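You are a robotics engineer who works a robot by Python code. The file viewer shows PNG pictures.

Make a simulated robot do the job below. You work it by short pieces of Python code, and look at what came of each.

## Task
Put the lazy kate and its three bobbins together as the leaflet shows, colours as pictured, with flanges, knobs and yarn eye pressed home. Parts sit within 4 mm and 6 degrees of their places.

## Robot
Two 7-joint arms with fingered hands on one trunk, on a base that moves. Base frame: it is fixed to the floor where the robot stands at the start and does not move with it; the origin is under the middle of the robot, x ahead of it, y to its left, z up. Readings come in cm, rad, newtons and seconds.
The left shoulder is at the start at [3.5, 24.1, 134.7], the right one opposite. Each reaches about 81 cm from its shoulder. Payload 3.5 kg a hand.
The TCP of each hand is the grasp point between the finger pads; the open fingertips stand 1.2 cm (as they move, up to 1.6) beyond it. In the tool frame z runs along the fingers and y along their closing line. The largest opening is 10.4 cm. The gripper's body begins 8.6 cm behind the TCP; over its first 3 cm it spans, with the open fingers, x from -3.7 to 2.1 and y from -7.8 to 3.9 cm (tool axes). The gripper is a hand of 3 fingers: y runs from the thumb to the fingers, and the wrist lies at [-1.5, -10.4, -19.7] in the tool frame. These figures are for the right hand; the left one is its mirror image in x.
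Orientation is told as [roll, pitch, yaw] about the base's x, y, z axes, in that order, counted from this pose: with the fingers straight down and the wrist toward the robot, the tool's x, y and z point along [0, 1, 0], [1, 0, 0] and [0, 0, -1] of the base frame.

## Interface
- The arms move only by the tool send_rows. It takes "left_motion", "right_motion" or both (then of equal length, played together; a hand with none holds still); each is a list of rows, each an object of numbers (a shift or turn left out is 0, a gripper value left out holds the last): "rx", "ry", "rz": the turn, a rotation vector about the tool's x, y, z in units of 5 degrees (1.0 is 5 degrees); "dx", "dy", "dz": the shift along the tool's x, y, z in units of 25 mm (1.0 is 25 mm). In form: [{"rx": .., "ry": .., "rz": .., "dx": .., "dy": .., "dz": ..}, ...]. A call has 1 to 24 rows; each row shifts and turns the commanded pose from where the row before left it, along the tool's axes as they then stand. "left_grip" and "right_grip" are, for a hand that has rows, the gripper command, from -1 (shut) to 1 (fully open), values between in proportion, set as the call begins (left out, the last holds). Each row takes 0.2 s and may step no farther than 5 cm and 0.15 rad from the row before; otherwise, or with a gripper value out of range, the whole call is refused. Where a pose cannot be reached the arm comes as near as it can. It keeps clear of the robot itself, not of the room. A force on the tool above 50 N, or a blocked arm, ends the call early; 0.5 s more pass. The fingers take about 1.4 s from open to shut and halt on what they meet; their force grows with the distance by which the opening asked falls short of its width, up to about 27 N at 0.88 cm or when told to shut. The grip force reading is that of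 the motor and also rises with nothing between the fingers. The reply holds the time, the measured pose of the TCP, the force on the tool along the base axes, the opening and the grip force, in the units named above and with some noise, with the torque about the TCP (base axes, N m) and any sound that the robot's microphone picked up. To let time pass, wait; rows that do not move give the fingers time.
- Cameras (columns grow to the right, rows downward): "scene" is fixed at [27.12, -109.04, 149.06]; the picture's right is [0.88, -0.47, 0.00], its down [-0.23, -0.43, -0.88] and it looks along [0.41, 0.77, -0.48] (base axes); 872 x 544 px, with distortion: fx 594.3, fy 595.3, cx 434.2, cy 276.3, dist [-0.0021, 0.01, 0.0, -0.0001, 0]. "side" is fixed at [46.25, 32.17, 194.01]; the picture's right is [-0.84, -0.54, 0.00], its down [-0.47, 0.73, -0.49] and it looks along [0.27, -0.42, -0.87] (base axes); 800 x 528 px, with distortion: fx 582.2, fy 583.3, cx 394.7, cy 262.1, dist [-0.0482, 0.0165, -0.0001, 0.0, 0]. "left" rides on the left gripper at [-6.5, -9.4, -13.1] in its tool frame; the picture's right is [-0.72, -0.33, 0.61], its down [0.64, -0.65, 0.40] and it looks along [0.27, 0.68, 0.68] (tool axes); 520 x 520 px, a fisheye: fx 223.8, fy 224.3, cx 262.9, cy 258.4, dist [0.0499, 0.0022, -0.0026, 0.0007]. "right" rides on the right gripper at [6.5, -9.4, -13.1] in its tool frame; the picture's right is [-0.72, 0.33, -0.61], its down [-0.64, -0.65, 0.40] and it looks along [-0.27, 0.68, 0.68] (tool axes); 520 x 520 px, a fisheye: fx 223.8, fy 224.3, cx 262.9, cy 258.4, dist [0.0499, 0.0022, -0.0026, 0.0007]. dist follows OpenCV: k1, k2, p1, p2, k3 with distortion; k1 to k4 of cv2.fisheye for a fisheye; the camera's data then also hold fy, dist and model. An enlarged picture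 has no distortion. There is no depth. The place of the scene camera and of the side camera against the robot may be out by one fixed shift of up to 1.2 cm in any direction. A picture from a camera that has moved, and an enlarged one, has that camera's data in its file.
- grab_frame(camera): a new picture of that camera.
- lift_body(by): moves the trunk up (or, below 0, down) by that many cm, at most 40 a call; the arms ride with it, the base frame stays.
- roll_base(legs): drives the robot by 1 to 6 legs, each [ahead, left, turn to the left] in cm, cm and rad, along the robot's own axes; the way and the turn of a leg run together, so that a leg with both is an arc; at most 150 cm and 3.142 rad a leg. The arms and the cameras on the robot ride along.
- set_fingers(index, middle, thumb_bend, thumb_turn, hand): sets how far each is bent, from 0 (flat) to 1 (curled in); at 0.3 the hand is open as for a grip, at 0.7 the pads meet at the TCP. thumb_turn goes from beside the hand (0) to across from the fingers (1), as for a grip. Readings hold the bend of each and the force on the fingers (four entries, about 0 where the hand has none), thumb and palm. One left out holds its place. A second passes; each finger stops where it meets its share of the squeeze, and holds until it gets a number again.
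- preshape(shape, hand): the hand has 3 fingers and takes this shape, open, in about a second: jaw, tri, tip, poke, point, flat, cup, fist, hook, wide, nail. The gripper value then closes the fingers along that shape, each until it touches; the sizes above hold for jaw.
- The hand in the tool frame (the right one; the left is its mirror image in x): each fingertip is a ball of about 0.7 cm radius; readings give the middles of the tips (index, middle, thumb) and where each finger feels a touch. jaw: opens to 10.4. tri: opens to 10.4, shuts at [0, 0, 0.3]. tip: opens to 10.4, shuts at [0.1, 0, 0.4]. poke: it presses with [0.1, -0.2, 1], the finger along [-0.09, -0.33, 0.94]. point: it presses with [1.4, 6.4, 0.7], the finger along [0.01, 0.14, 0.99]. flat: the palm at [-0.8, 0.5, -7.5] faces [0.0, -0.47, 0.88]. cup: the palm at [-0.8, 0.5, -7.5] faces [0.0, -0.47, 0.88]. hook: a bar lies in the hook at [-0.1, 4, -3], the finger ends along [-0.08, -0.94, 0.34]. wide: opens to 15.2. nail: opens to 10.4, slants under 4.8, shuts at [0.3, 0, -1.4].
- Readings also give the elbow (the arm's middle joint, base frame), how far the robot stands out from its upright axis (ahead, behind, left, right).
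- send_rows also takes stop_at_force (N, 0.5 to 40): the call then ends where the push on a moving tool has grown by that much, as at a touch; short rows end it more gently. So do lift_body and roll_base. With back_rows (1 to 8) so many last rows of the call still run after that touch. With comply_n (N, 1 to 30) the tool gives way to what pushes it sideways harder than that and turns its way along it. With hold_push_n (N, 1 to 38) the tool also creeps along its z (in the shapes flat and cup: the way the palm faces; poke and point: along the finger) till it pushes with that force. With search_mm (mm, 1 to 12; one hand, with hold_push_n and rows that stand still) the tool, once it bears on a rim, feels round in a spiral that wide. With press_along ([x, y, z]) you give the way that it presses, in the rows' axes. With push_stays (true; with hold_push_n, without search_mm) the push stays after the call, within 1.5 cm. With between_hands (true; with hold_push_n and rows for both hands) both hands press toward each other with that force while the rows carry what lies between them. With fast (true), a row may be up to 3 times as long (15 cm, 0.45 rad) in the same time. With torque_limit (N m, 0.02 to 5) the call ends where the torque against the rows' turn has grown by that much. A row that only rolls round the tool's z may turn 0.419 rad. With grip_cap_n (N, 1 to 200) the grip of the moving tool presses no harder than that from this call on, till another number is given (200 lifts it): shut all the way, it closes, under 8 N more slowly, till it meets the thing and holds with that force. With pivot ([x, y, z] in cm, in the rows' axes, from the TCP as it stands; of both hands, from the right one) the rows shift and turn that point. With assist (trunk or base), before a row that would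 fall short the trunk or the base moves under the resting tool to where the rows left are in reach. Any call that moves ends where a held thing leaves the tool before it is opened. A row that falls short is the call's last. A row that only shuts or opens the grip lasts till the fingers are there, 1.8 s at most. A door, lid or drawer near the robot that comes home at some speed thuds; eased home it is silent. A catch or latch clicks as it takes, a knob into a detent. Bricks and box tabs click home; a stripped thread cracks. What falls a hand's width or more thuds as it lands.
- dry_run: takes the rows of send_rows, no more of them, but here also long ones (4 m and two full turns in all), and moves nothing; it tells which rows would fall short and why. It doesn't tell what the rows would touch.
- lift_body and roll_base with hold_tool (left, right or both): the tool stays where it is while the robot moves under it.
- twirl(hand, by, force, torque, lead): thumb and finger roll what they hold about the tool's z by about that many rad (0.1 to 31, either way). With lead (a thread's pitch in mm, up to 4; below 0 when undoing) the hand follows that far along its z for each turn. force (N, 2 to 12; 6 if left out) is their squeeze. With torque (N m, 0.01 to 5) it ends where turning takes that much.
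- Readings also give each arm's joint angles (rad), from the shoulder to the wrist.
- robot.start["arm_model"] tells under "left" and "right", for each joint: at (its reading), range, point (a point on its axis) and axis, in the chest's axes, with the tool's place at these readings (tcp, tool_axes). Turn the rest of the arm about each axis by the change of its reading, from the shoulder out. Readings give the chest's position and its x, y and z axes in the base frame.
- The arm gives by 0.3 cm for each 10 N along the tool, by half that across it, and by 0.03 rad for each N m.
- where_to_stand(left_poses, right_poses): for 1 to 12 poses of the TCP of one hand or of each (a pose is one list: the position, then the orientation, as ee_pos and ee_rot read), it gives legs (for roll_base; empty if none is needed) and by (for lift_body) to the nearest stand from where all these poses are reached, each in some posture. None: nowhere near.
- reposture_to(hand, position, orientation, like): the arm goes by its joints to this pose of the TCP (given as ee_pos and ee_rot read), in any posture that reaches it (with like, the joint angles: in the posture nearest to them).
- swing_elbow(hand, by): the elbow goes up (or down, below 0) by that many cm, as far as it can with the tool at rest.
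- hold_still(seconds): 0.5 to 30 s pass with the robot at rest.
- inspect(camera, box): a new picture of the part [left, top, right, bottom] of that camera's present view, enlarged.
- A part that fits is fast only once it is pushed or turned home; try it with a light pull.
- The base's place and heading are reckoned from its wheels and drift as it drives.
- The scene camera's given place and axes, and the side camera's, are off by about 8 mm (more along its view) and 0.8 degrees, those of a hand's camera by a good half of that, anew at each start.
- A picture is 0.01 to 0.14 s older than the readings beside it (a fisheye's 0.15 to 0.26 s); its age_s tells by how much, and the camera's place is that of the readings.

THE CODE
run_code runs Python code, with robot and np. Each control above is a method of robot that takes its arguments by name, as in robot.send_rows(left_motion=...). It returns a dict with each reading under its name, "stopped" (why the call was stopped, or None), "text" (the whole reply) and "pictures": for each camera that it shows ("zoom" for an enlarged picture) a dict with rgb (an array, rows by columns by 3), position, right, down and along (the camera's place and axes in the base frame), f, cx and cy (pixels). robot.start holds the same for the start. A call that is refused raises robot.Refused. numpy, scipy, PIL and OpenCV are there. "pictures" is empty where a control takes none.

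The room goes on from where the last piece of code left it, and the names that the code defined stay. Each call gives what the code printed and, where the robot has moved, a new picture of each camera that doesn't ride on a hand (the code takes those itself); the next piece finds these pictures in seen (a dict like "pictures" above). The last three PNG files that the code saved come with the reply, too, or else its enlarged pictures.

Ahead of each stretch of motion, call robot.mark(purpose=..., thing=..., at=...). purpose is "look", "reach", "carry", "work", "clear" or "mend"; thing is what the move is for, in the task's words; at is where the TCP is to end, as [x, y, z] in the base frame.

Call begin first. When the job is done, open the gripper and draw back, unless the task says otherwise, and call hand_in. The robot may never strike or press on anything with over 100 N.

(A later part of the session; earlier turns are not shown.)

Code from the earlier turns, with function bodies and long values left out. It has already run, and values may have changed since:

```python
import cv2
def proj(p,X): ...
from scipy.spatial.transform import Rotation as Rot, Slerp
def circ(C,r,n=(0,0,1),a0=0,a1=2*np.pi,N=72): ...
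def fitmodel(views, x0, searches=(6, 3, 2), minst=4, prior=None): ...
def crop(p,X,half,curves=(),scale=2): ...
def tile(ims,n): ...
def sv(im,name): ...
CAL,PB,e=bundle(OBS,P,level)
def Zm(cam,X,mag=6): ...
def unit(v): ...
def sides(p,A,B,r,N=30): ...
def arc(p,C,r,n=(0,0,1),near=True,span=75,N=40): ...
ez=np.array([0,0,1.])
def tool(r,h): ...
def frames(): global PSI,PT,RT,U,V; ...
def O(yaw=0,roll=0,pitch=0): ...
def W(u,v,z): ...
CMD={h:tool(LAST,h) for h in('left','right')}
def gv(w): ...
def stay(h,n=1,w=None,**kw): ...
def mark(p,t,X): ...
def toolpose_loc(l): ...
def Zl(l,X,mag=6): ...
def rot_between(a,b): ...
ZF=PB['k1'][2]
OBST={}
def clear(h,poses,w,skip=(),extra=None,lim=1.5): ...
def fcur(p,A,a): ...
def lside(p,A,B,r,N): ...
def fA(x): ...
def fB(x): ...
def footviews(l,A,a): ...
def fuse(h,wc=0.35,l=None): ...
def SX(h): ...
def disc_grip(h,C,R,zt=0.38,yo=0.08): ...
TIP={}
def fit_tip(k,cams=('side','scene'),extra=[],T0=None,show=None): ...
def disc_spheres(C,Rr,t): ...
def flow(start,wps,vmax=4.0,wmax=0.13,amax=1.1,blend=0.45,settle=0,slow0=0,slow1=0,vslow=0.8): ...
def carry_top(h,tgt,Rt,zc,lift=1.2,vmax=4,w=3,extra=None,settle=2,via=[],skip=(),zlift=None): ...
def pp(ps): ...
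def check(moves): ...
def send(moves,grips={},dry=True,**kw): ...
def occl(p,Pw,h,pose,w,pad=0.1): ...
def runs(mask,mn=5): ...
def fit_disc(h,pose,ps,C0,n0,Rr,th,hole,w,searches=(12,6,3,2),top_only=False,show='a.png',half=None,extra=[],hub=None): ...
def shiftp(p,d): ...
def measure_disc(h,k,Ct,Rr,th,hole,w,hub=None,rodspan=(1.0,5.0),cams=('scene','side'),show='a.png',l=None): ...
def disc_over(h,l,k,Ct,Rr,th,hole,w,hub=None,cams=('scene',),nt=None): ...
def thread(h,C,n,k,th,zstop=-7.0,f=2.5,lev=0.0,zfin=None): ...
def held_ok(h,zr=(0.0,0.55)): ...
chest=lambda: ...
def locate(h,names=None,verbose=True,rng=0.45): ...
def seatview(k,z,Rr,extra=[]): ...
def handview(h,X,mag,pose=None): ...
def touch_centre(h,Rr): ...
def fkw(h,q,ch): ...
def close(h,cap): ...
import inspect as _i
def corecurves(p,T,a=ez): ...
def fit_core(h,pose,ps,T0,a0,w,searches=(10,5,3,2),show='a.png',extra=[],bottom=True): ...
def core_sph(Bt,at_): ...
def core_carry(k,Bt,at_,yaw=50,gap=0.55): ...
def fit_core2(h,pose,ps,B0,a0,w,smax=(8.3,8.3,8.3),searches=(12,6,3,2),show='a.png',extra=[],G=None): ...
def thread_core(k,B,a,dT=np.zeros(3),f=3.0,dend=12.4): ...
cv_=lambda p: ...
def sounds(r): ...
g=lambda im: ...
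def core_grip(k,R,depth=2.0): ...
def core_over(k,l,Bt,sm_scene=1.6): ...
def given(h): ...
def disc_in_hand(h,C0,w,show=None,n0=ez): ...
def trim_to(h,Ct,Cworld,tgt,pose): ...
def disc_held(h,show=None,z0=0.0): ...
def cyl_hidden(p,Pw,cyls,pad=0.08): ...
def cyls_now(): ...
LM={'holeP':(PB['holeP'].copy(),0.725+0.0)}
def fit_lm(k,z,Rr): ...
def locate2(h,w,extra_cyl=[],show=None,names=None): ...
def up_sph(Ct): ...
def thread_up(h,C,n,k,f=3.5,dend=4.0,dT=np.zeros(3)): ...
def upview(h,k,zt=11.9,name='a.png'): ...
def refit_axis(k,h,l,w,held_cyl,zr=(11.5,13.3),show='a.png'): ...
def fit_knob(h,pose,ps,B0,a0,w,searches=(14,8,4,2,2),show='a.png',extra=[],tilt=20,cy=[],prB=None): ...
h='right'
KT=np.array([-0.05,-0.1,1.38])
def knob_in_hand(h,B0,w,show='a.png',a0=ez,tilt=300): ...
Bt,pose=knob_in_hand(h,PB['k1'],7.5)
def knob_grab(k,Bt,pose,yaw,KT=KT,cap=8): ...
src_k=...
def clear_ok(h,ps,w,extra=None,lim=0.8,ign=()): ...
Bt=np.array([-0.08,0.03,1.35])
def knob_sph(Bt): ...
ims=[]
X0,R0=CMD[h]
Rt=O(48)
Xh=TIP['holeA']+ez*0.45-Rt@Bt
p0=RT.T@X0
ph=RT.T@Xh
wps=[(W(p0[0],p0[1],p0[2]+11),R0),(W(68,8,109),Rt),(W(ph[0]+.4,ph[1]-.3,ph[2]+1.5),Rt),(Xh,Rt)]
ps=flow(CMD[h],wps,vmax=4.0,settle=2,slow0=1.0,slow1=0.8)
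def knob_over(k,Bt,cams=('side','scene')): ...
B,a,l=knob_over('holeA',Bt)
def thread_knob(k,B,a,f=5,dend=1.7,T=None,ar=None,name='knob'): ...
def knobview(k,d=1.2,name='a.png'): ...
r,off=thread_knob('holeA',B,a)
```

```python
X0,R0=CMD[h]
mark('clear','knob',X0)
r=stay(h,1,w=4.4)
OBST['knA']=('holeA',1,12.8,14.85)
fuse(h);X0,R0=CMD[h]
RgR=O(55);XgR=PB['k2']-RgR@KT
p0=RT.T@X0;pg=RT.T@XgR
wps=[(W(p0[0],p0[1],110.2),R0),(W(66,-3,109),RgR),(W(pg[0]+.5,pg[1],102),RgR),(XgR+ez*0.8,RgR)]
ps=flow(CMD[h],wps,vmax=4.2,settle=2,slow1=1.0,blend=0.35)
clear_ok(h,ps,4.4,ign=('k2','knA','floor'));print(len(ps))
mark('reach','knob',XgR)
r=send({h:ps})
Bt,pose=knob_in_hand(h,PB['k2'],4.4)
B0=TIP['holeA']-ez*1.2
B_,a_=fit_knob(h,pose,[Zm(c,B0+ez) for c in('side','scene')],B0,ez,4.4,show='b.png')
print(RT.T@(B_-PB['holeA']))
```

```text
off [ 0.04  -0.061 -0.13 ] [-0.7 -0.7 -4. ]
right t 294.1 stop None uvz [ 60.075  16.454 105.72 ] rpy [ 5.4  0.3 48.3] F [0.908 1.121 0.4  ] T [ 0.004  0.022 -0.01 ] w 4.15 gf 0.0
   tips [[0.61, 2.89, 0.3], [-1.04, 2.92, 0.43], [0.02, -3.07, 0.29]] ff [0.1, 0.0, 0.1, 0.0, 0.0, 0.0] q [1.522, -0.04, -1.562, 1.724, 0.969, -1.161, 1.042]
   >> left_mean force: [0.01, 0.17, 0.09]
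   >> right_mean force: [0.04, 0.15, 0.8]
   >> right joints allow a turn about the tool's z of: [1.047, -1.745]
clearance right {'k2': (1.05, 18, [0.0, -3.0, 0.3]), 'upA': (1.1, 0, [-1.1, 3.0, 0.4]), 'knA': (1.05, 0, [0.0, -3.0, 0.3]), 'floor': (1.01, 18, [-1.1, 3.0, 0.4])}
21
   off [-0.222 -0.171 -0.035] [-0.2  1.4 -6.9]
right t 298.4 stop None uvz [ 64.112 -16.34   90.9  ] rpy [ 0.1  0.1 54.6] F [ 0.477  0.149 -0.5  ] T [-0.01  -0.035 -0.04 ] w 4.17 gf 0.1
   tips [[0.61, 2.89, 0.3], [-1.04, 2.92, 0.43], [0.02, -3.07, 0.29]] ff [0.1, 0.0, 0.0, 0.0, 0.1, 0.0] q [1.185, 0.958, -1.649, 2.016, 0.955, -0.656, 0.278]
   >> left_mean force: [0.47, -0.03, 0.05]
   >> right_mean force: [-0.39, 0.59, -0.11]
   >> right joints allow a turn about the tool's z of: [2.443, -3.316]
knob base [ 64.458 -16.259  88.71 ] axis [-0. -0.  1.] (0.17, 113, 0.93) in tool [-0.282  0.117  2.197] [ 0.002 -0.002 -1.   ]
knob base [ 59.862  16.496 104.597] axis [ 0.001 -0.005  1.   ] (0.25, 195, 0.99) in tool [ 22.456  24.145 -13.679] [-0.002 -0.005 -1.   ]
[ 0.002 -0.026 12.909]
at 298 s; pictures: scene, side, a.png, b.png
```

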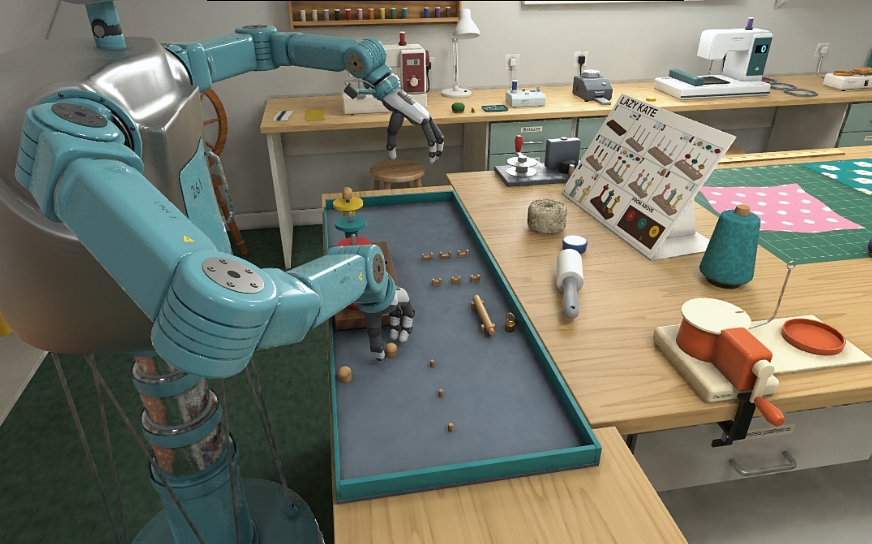

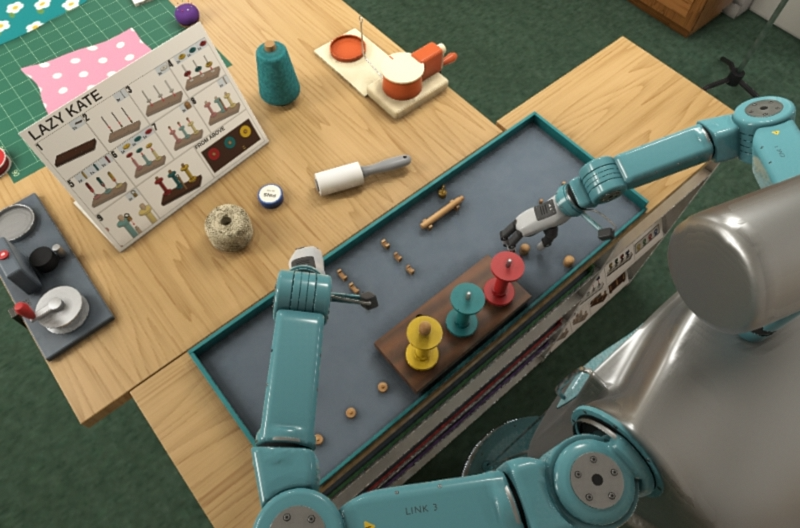

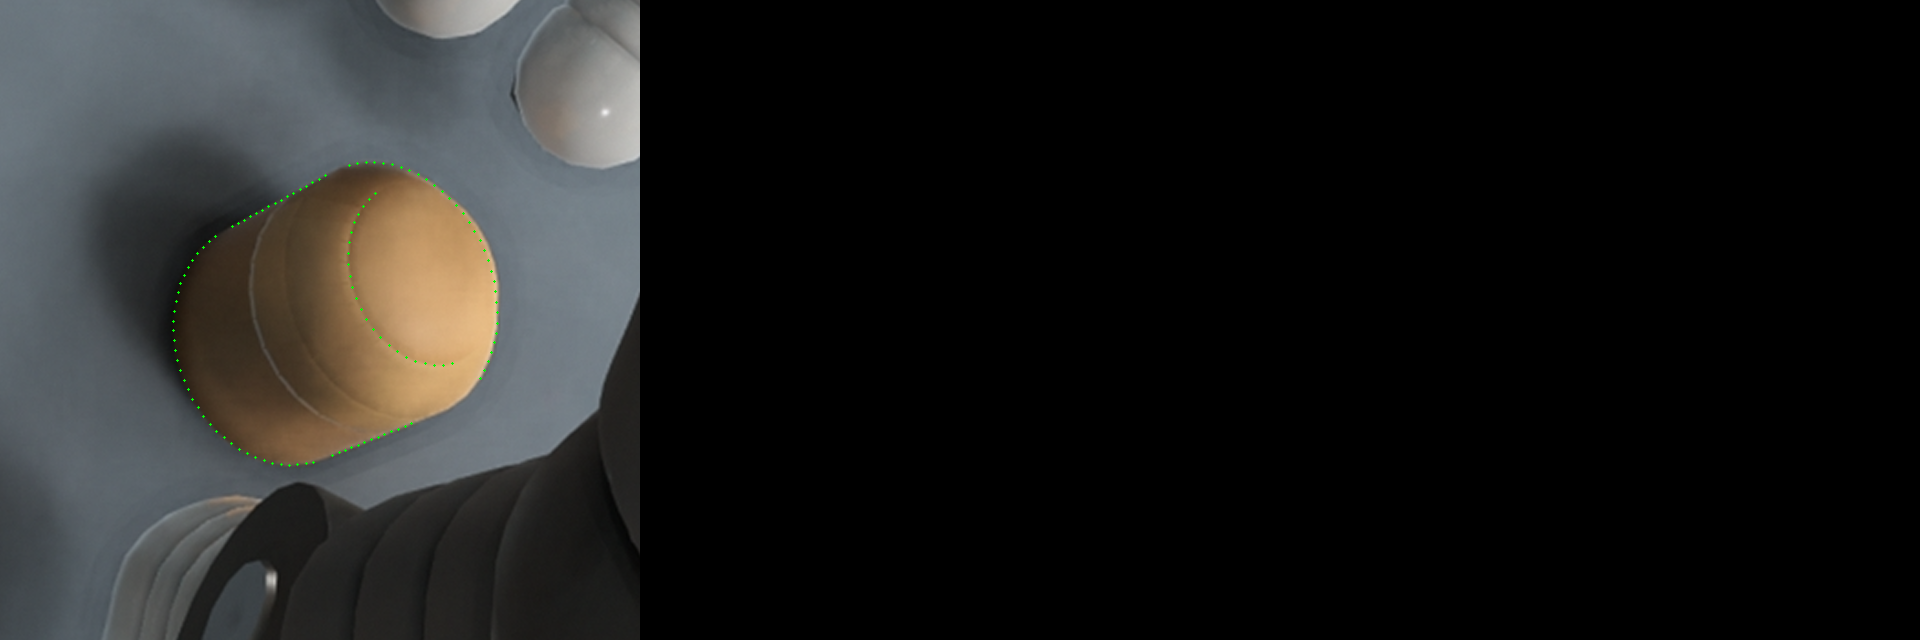

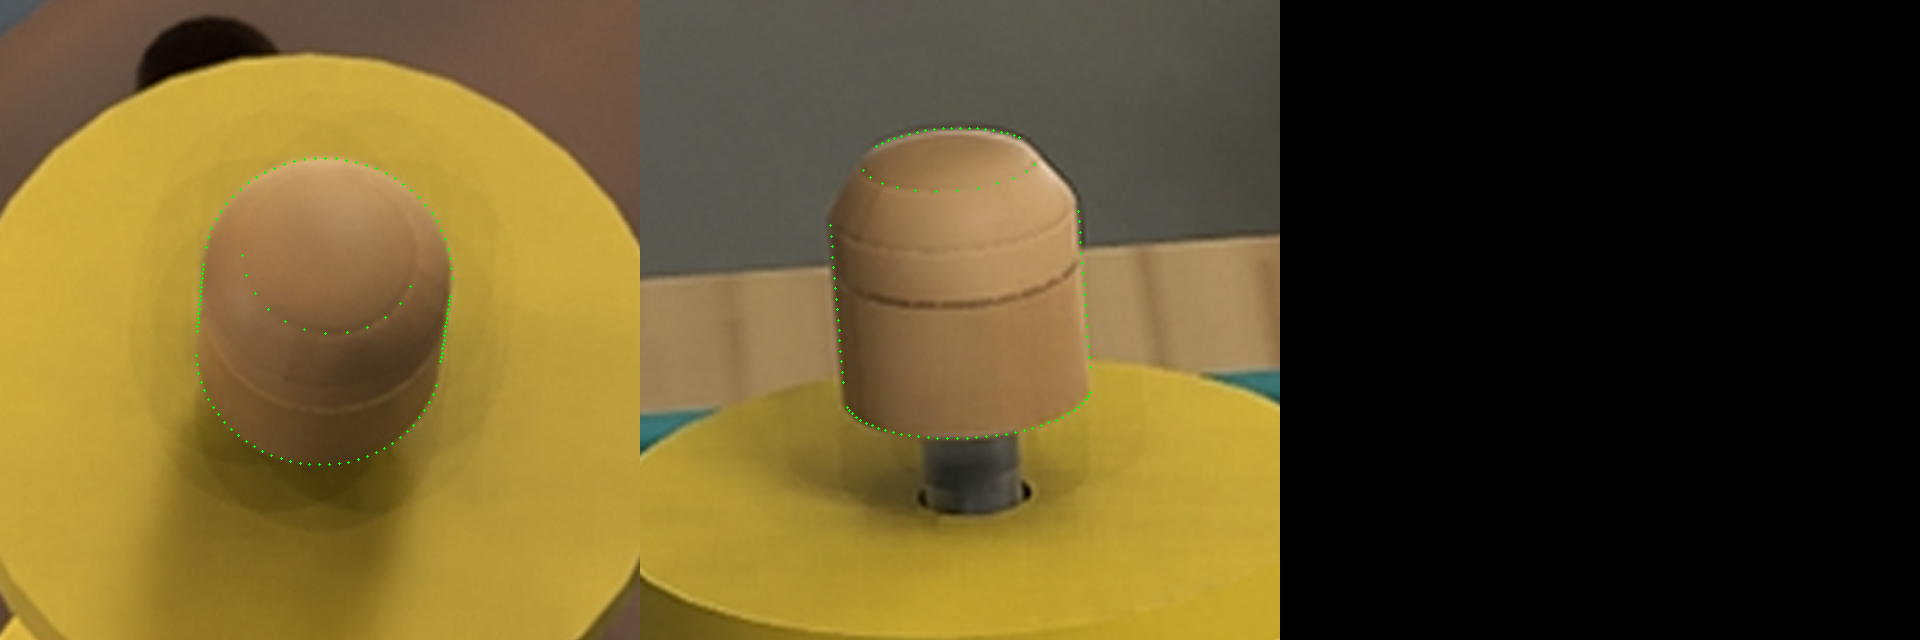

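```python
KT=np.array([-0.1,-0.05,1.38])
Bt,at_=knob_grab('k2',Bt,pose,55,KT=KT)
tc=touch_centre(h,0.97);assert abs(tc[0]+0.1)<0.3
Bt=np.array([tc[0],tc[1]-0.05,1.4])
fit_tip('holeB')
fuse(h);X0,R0=CMD[h]
Rt=O(52);Xh=TIP['holeB']+ez*0.45-Rt@Bt;p0=RT.T@X0;ph=RT.T@Xh
wps=[(W(p0[0]+.6,p0[1],p0[2]+13),R0),(W(66,-4,109.6),Rt),(W(ph[0]+.4,ph[1]-.3,ph[2]+1.8),Rt),(Xh,Rt)]
ps=flow(CMD[h],wps,vmax=4.0,settle=2,slow0=1.0,slow1=0.8)
print(len(ps),ph);clear_ok(h,ps,1.3,extra=knob_sph(Bt),ign=('floor','rodB'))
mark('carry','knob',Xh)
r=send({h:ps}); print(r['stopped']);held_ok(h)
B,a,l=knob_over('holeB',Bt)
```

```text
off [ 0.123 -0.104 -0.105] [1.4 0.2 2.1]
right t 299.5 stop None uvz [ 64.388 -16.285  90.03 ] rpy [ 0.1 -0.1 55.1] F [-0.579 -0.495  0.4  ] T [-0.001 -0.032 -0.01 ] w 3.51 gf 0.0
   tips [[0.64, 2.4, 0.35], [-1.05, 2.41, 0.42], [-0.1, -2.33, 0.31]] ff [0.1, 0.0, 0.0, 0.1, 0.0, 0.0] q [1.175, 0.944, -1.656, 1.986, 0.958, -0.637, 0.255]
   >> right joints allow a turn about the tool's z of: [1.745, -3.316]
   off [ 0.12  -0.126 -0.105] [1.4 0.2 2.1]
right t 301.2 stop None uvz [ 64.385 -16.307  90.03 ] rpy [ 0.1 -0.1 55.1] F [0.484 0.465 0.2  ] T [-0.001 -0.032  0.   ] w 1.14 gf 8.2
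   tips [[0.61, 0.88, 0.42], [-1.08, 1.11, 0.35], [0.02, -1.68, 0.24]] ff [5.0, 2.4, 0.0, 0.0, 7.4, 0.0] q [1.175, 0.946, -1.656, 1.986, 0.958, -0.637, 0.255]
   >> left_mean force: [0.14, -0.23, -0.08]
   >> right_mean force: [-0.06, -0.06, 0.13]
   >> right_touch: [[0.44, 0.47, 0.39], [-0.93, 0.59, 0.34], [-0.06, -1.08, 0.27]]
   >> right joints allow a turn about the tool's z of: [1.745, -3.316]
touch centre [-0.306 -0.147]
knob base [ 64.532 -16.55   88.666] axis [-0.031  0.009  0.999] (0.17, 56, 0.96) in tool [-0.393 -0.18   1.358] [ 0.033 -0.013 -0.999]
holeB tip [-0.048  0.053 13.992] 0.4006565062490847 (0.11, 71, 0.99)
18 [ 59.693   6.92  107.515]
clearance right {'rodB': (0.44, 15, [-0.3, -0.2, 0.4]), 'floor': (0.15, 0, [-0.3, -0.2, 0.4])}
   off [0.038 0.116 0.065] [4.2 0.5 1.5]
right t 304.9 stop None uvz [ 59.731   7.035 107.58 ] rpy [ 0.2 -0.2 52.1] F [ 0.155 -0.161 -0.6  ] T [-0.015  0.016  0.03 ] w 1.13 gf 8.0
   tips [[0.65, 0.88, 0.47], [-1.09, 0.96, 0.48], [0.12, -1.66, 0.28]] ff [4.9, 3.4, 0.1, 0.0, 7.8, 0.1] q [1.56, 0.248, -1.539, 2.056, 0.983, -1.22, 0.977]
   >> left_mean force: [0.37, -0.04, 0.03]
   >> right_mean force: [-0.29, 0.47, 0.1]
   >> right_touch: [[0.41, 0.45, 0.38], [-0.8, 0.6, 0.39], [0.04, -1.19, 0.3]]
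   >> right joints allow a turn about the tool's z of: [2.269, -2.793]
None
locate2 3 (0.2, 267, 0.88) shift [-0.252  0.126  0.104] [8.  7.4 1.4] TCP [ 59.484   7.053 107.726] minus reading [-0.247  0.018  0.146] minus CMD [-0.209  0.133  0.211]
touch centre [-0.276 -0.245]
knob base [ 59.739   6.725 106.21 ] axis [-0.01   0.005  1.   ] (0.25, 104, 0.78) in tool [-0.393 -0.108  1.517] [ 0.005  0.003 -1.   ]
base-tip [-0.074  0.149  0.545]
at 305 s; pictures: scene, side, a.png
```

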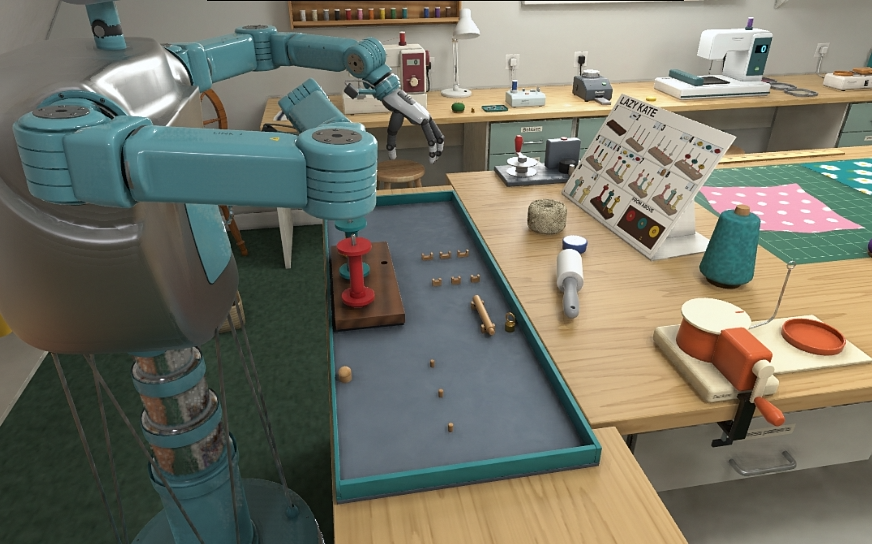

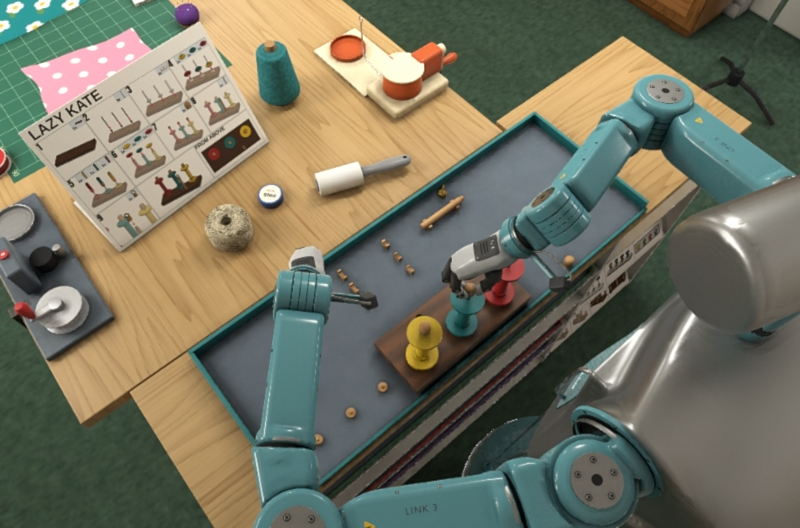

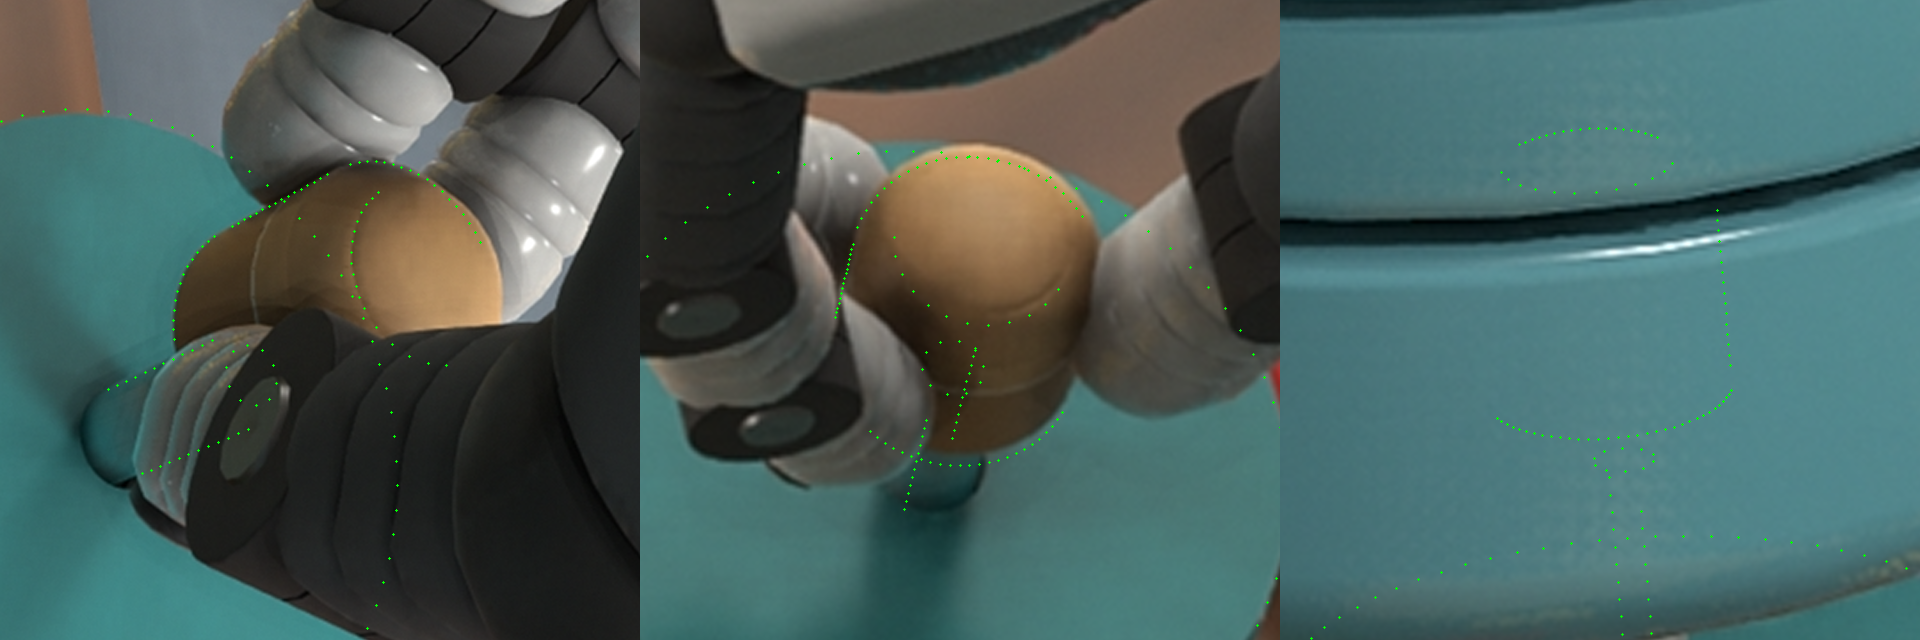

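```python
def up_lm(k):
    C0=PB[k]+ez*12.03;p=Zm('side',C0);pose=CMD[h]
    cv=arc(p,C0,2.99,span=178,N=140);m=~occl(p,cv,h,pose,1.3,pad=0.3)&~cyl_hidden(p,cv,[c for c in cyls_now() if c[1]<1.1]);idx=runs(m)
    x,q=fitmodel([(p,lambda x:(lambda cv:[cv[i] for i in idx])(arc(p,np.r_[x,C0[2]],2.99,span=178,N=140)))],C0[:2],searches=(5,3,2),minst=2.5)
    print(k,'upper flange centre',RT.T@(np.r_[x,C0[2]]-PB[k]),q);return np.r_[x,C0[2]]
for k in 'ABC': LM['up'+k]=(up_lm('hole'+k),2.99)
def knob_over(k,Bt,cams=('side',),dB=np.zeros(3)):
    l=locate2(h,1.3,show='b.png');X,R=pose=toolpose_loc(l);CMD[h]=pose
    tc=touch_centre(h,0.97);print('touch centre',tc)
    B0=X+R@Bt+dB;T=TIP[k];ar=unit(T-PB[k])
    ps_=[Zl(l,B0+ez*.3,6)]+[Zm(c,B0+ez*.5) for c in cams]
    B,a=fit_knob(h,pose,ps_,B0,-R[:,2],1.3,tilt=40,searches=(16,10,6,3,2,2),prB=2,extra=[circ(T,.25,N=10)]+[circ(PB[k]+ar*12.03,2.99,N=80)])
    print('base-tip',RT.T@(B-T));return B,a,l
B,a,l=knob_over('holeB',np.array([-0.39,-0.15,1.42]))
```

```text
holeA upper flange centre [ 0.01  -0.049 12.03 ] (0.15, 135, 0.97)
holeB upper flange centre [ 0.001 -0.034 12.03 ] (0.12, 74, 0.99)
holeC upper flange centre [ 0.049  0.02  12.03 ] (0.13, 47, 1.0)
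locate2 6 (0.25, 564, 0.89) shift [0.052 0.06  0.172] [ 1.9 -2.2  1.9] TCP [ 59.645   7.02  107.688] minus reading [-0.086 -0.015  0.108] minus CMD [ 0.161 -0.033 -0.037]
touch centre [-0.276 -0.245]
knob base [ 59.777   6.66  106.316] axis [-0.005  0.002  1.   ] (0.32, 111, 0.89) in tool [-0.331 -0.202  1.371] [ 0.009 -0.001 -1.   ]
base-tip [-0.036  0.084  0.651]
at 305 s; pictures: b.png, a.png
```

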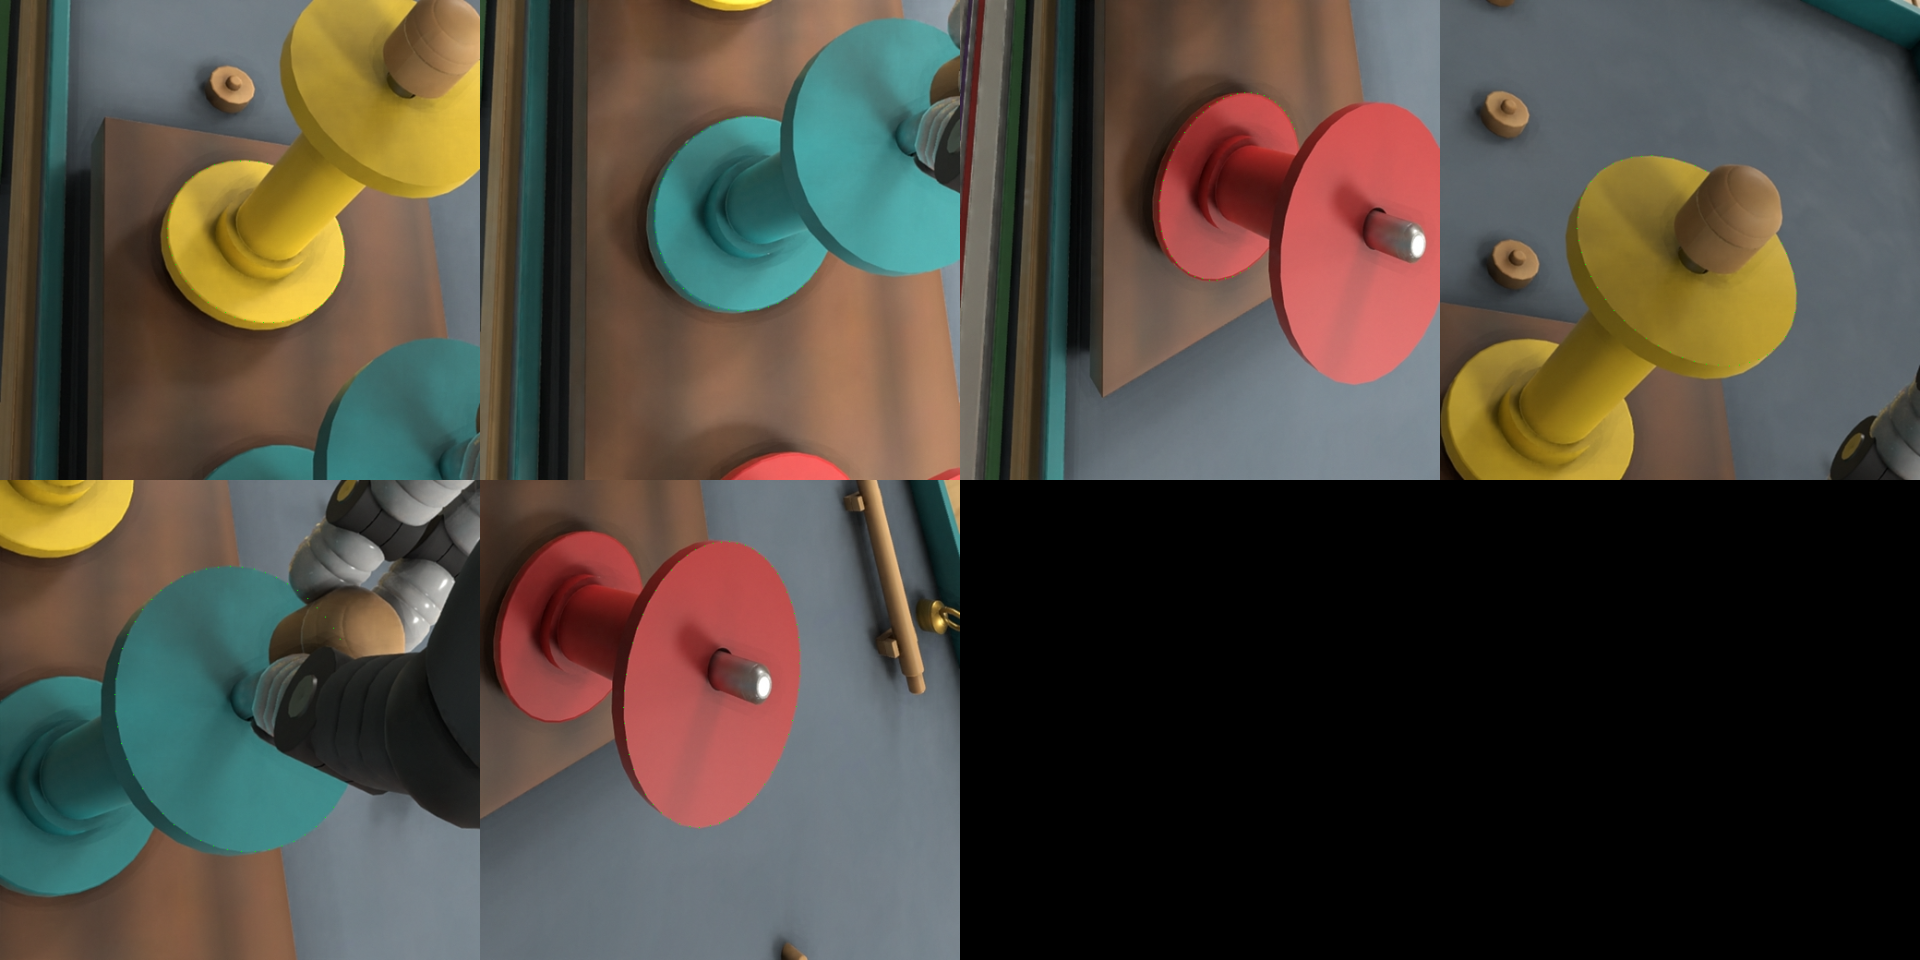

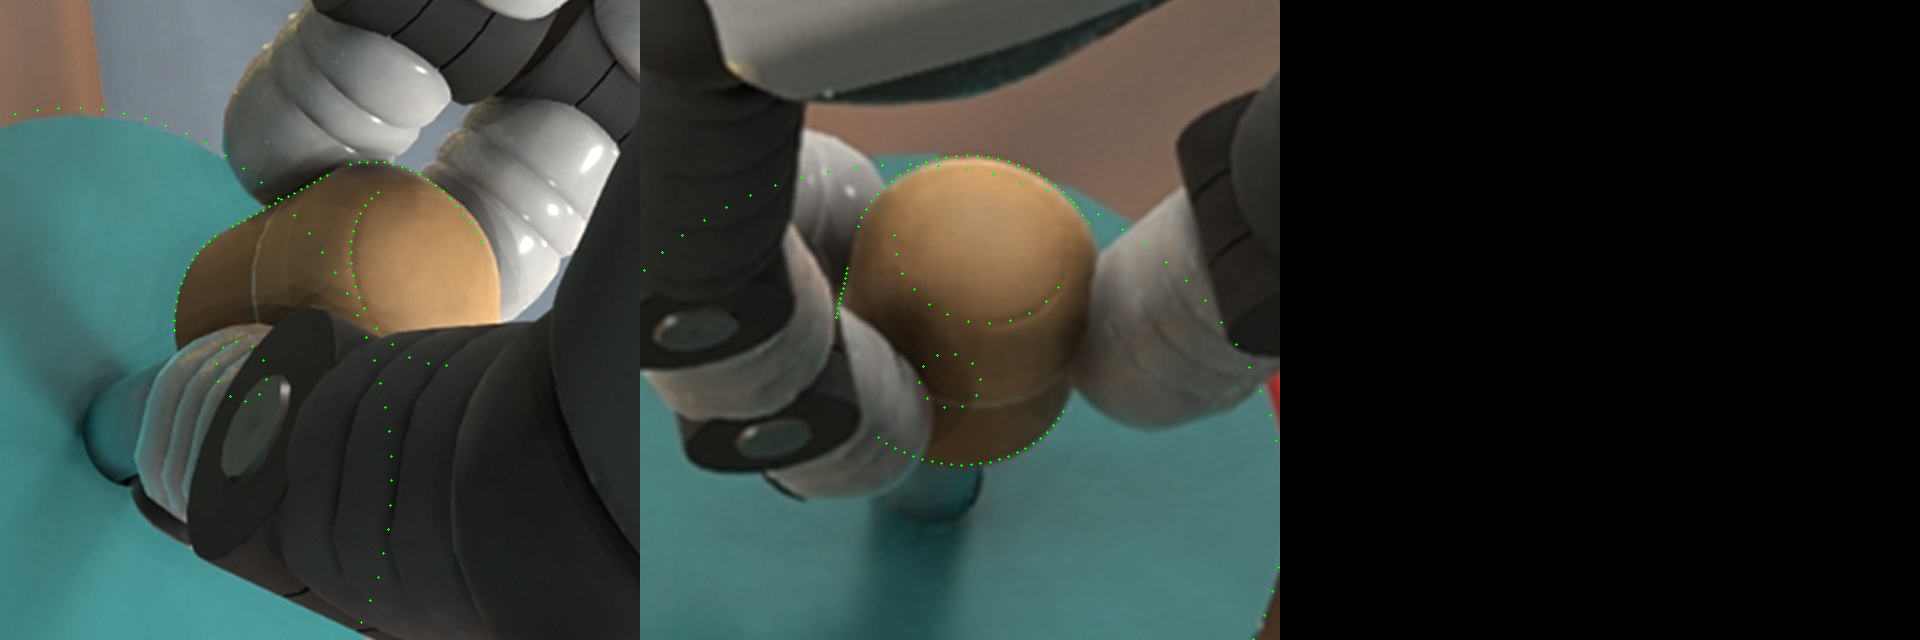

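```python
r,off=thread_knob('holeB',B,a)
knobview('holeB',1.1)
p=Zm('scene',PB['k3']+ez*.6);p2=Zm('side',PB['k3']+ez*.6)
ln=lambda u,z:np.array([W(u,v,z) for v in np.linspace(-25,-17,17)])
sv(tile([cv2.resize(crop(q,PB['k3']+ez*.6,150,[ln(55.0,ZF),ln(55.0,89.9),ln(54.2,89.9)],2),(640,640)) for q in(p,p2)],2),'b.png')
```

```text
right t 308.0 stop stopped in row 13 (right hand): the force on the tool changed by as much as was asked; the commanded pose now lies on the row's line, as far along as the tool got uvz [ 59.737   6.849 105.74 ] rpy [-0.1  0.2 52. ] F [ 0.102  0.346 -1.7  ] T [ 0.027 -0.054  0.02 ] w 1.04 gf 8.0
   tips [[0.54, 0.76, 0.38], [-1.09, 0.96, 0.48], [0.11, -1.63, 0.29]] ff [4.5, 4.2, 0.0, 0.0, 6.9, 0.0] q [1.525, 0.246, -1.567, 2.049, 0.937, -1.21, 0.977]
   >> right_touch: [[0.26, 0.49, 0.33], [-0.85, 0.55, 0.32], [-0.1, -1.25, 0.1]]
   >> right joints allow a turn about the tool's z of: [2.269, -2.793]
   >> heard: snap
   >> stopped in row 13 (right hand): the force on the tool changed by as much as was asked; the commanded pose now lies on the row's line, as far along as the tool got
base below tip 1.2965944243138097 ['heard: snap']
at 308 s; pictures: scene, side, a.png, b.png
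```

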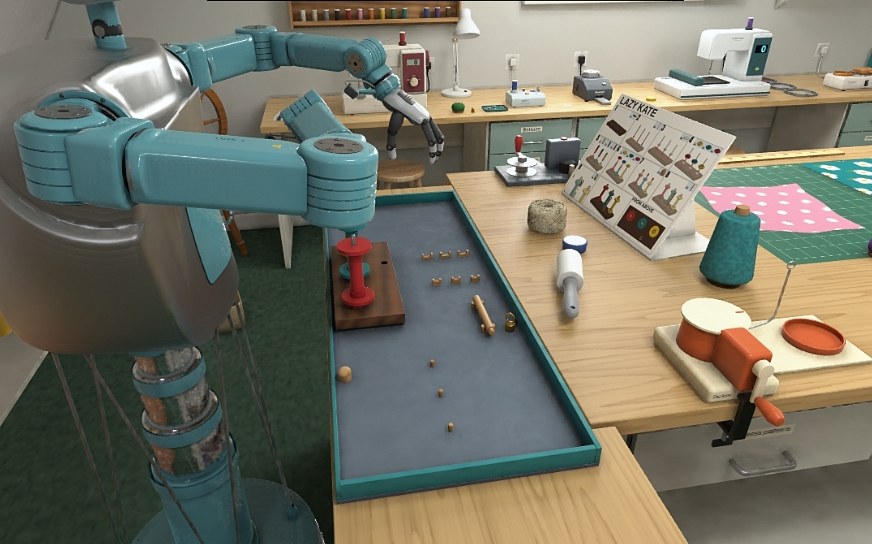

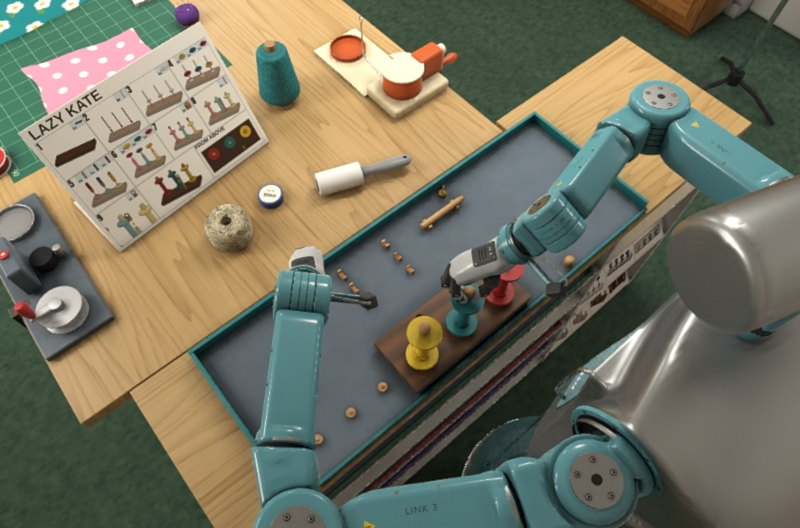

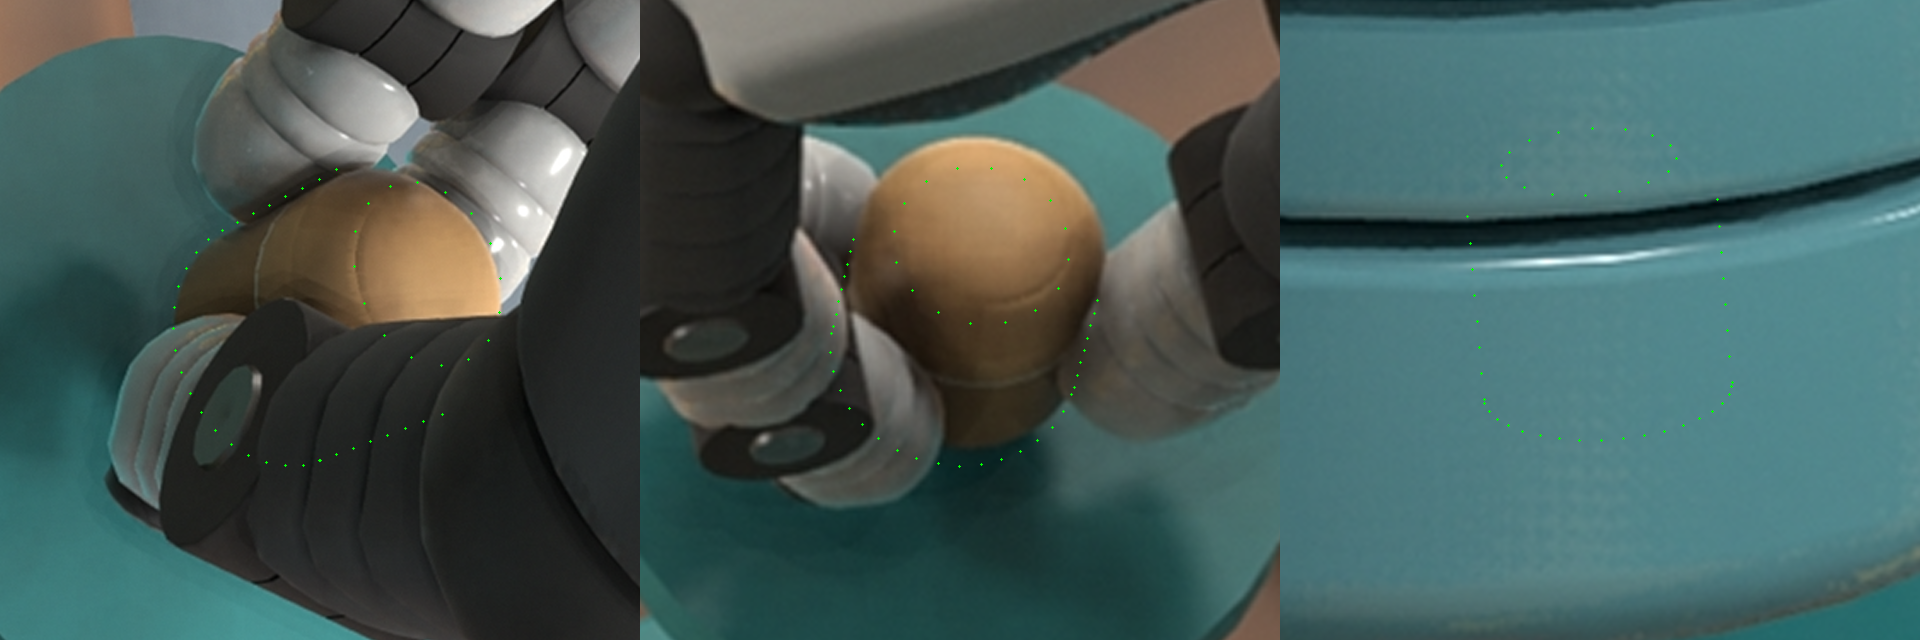

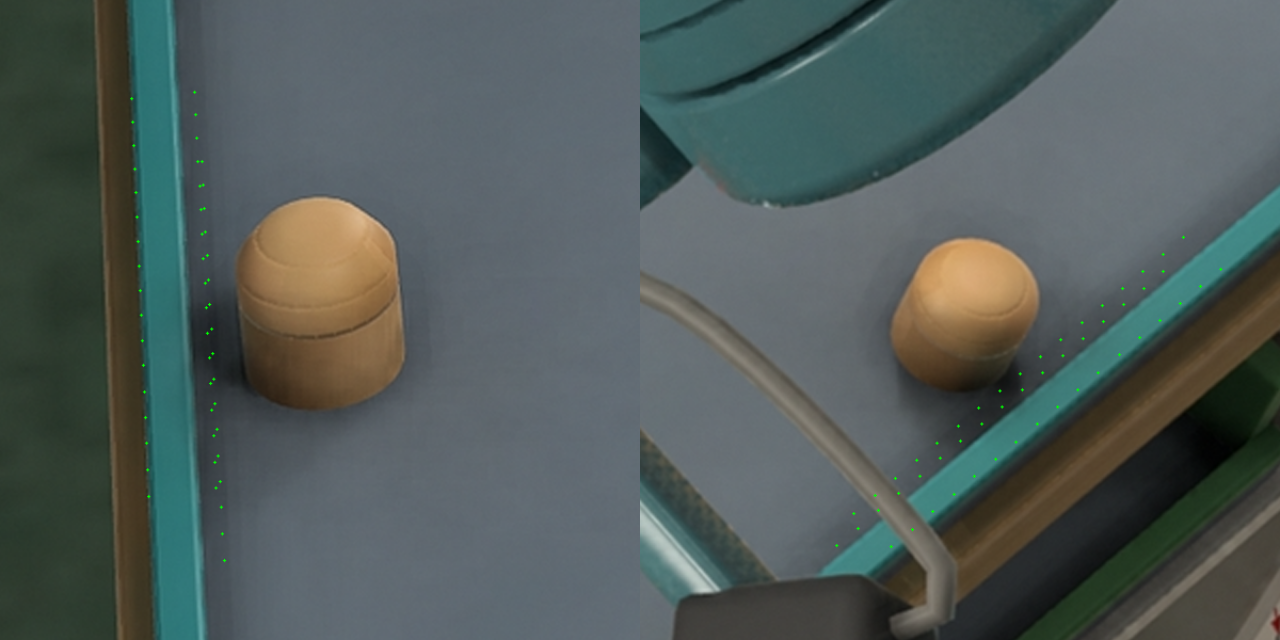

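```python
X0,R0=CMD[h]
mark('clear','knob',X0)
r=stay(h,1,w=4.2)
OBST['knB']=('holeB',1,12.8,14.95)
fuse(h);X0,R0=CMD[h]
KT=np.array([-0.03,-0.05,1.42])
RgR=O(84);XgR=PB['k3']-RgR@KT
p0=RT.T@X0;pg=RT.T@XgR
wps=[(W(p0[0],p0[1],110.3),R0),(W(61,-10,109.6),O(72)),(W(pg[0]+.6,pg[1],102),RgR),(XgR+ez*0.9,RgR)]
ps=flow(CMD[h],wps,vmax=4.0,settle=2,slow1=1.2,blend=0.35)
clear_ok(h,ps,4.2,ign=('k3','knB','floor','nearrim'));print(len(ps))
mark('reach','knob',XgR)
r=send({h:ps})
Bt,pose=knob_in_hand(h,PB['k3'],4.2)
B0=TIP['holeB']-ez*1.1
B_,a_=fit_knob(h,pose,[Zm(c,B0+ez) for c in('side',)],B0,ez,4.4,show='b.png',prB=np.array([1,1,30]))
print(RT.T@(B_-PB['holeB']))
```

```text
off [ 0.054 -0.004  0.04 ] [0. 0. 0.]
right t 309.6 stop None uvz [ 59.79    6.844 105.78 ] rpy [-0.1  0.2 52. ] F [ 0.853 -0.048 -0.1  ] T [-0.013 -0.025  0.01 ] w 4.07 gf 0.1
   tips [[0.67, 2.77, 0.39], [-1.08, 2.82, 0.44], [-0.05, -2.89, 0.35]] ff [0.1, 0.1, 0.1, 0.1, 0.0, 0.0] q [1.527, 0.246, -1.566, 2.049, 0.941, -1.21, 0.977]
   >> left_mean force: [-0.17, -0.01, -0.02]
   >> right_mean force: [0.16, -0.04, -0.35]
   >> right joints allow a turn about the tool's z of: [2.269, -2.793]
clearance right {'k3': (1.0, 18, [0.0, -2.9, 0.3]), 'rodB': (1.42, 0, [0.0, -2.9, 0.3]), 'upB': (1.21, 0, [-1.1, 2.9, 0.4]), 'knB': (0.82, 0, [0.0, -2.9, 0.3]), 'floor': (1.15, 18, [-1.1, 2.9, 0.4]), 'nearrim': (0.56, 20, [0.0, -2.9, 0.3])}
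21
   off [-0.086 -0.118 -0.009] [-3.   0.3  0.9]
right t 313.9 stop None uvz [ 56.285 -21.407  91.07 ] rpy [ 0.   0.2 84.1] F [-0.894  1.188 -0.7  ] T [ 0.01   0.003 -0.02 ] w 4.07 gf 0.1
   tips [[0.67, 2.77, 0.39], [-1.08, 2.82, 0.44], [-0.05, -2.89, 0.35]] ff [0.0, 0.1, 0.1, 0.0, 0.1, 0.0] q [1.105, 1.176, -1.592, 2.089, 1.56, -0.696, -0.742]
   >> left_mean force: [-0.13, -0.1, -0.54]
   >> right_mean force: [0.62, 0.27, -0.26]
   >> right joints allow a turn about the tool's z of: [2.094, -3.665]
knob base [ 56.39  -21.36   88.568] axis [ 0.001 -0.     1.   ] (0.18, 102, 0.99) in tool [-0.197 -0.022  2.376] [ 0.    -0.003 -1.   ]
knob base [ 59.832   6.498 104.565] axis [ 0.01  -0.014  1.   ] (0.09, 109, 1.0) in tool [ -0.645  27.995 -13.708] [-0.01  -0.016 -1.   ]
[-0.029 -0.026 12.892]
at 314 s; pictures: scene, side, a.png, b.png
```

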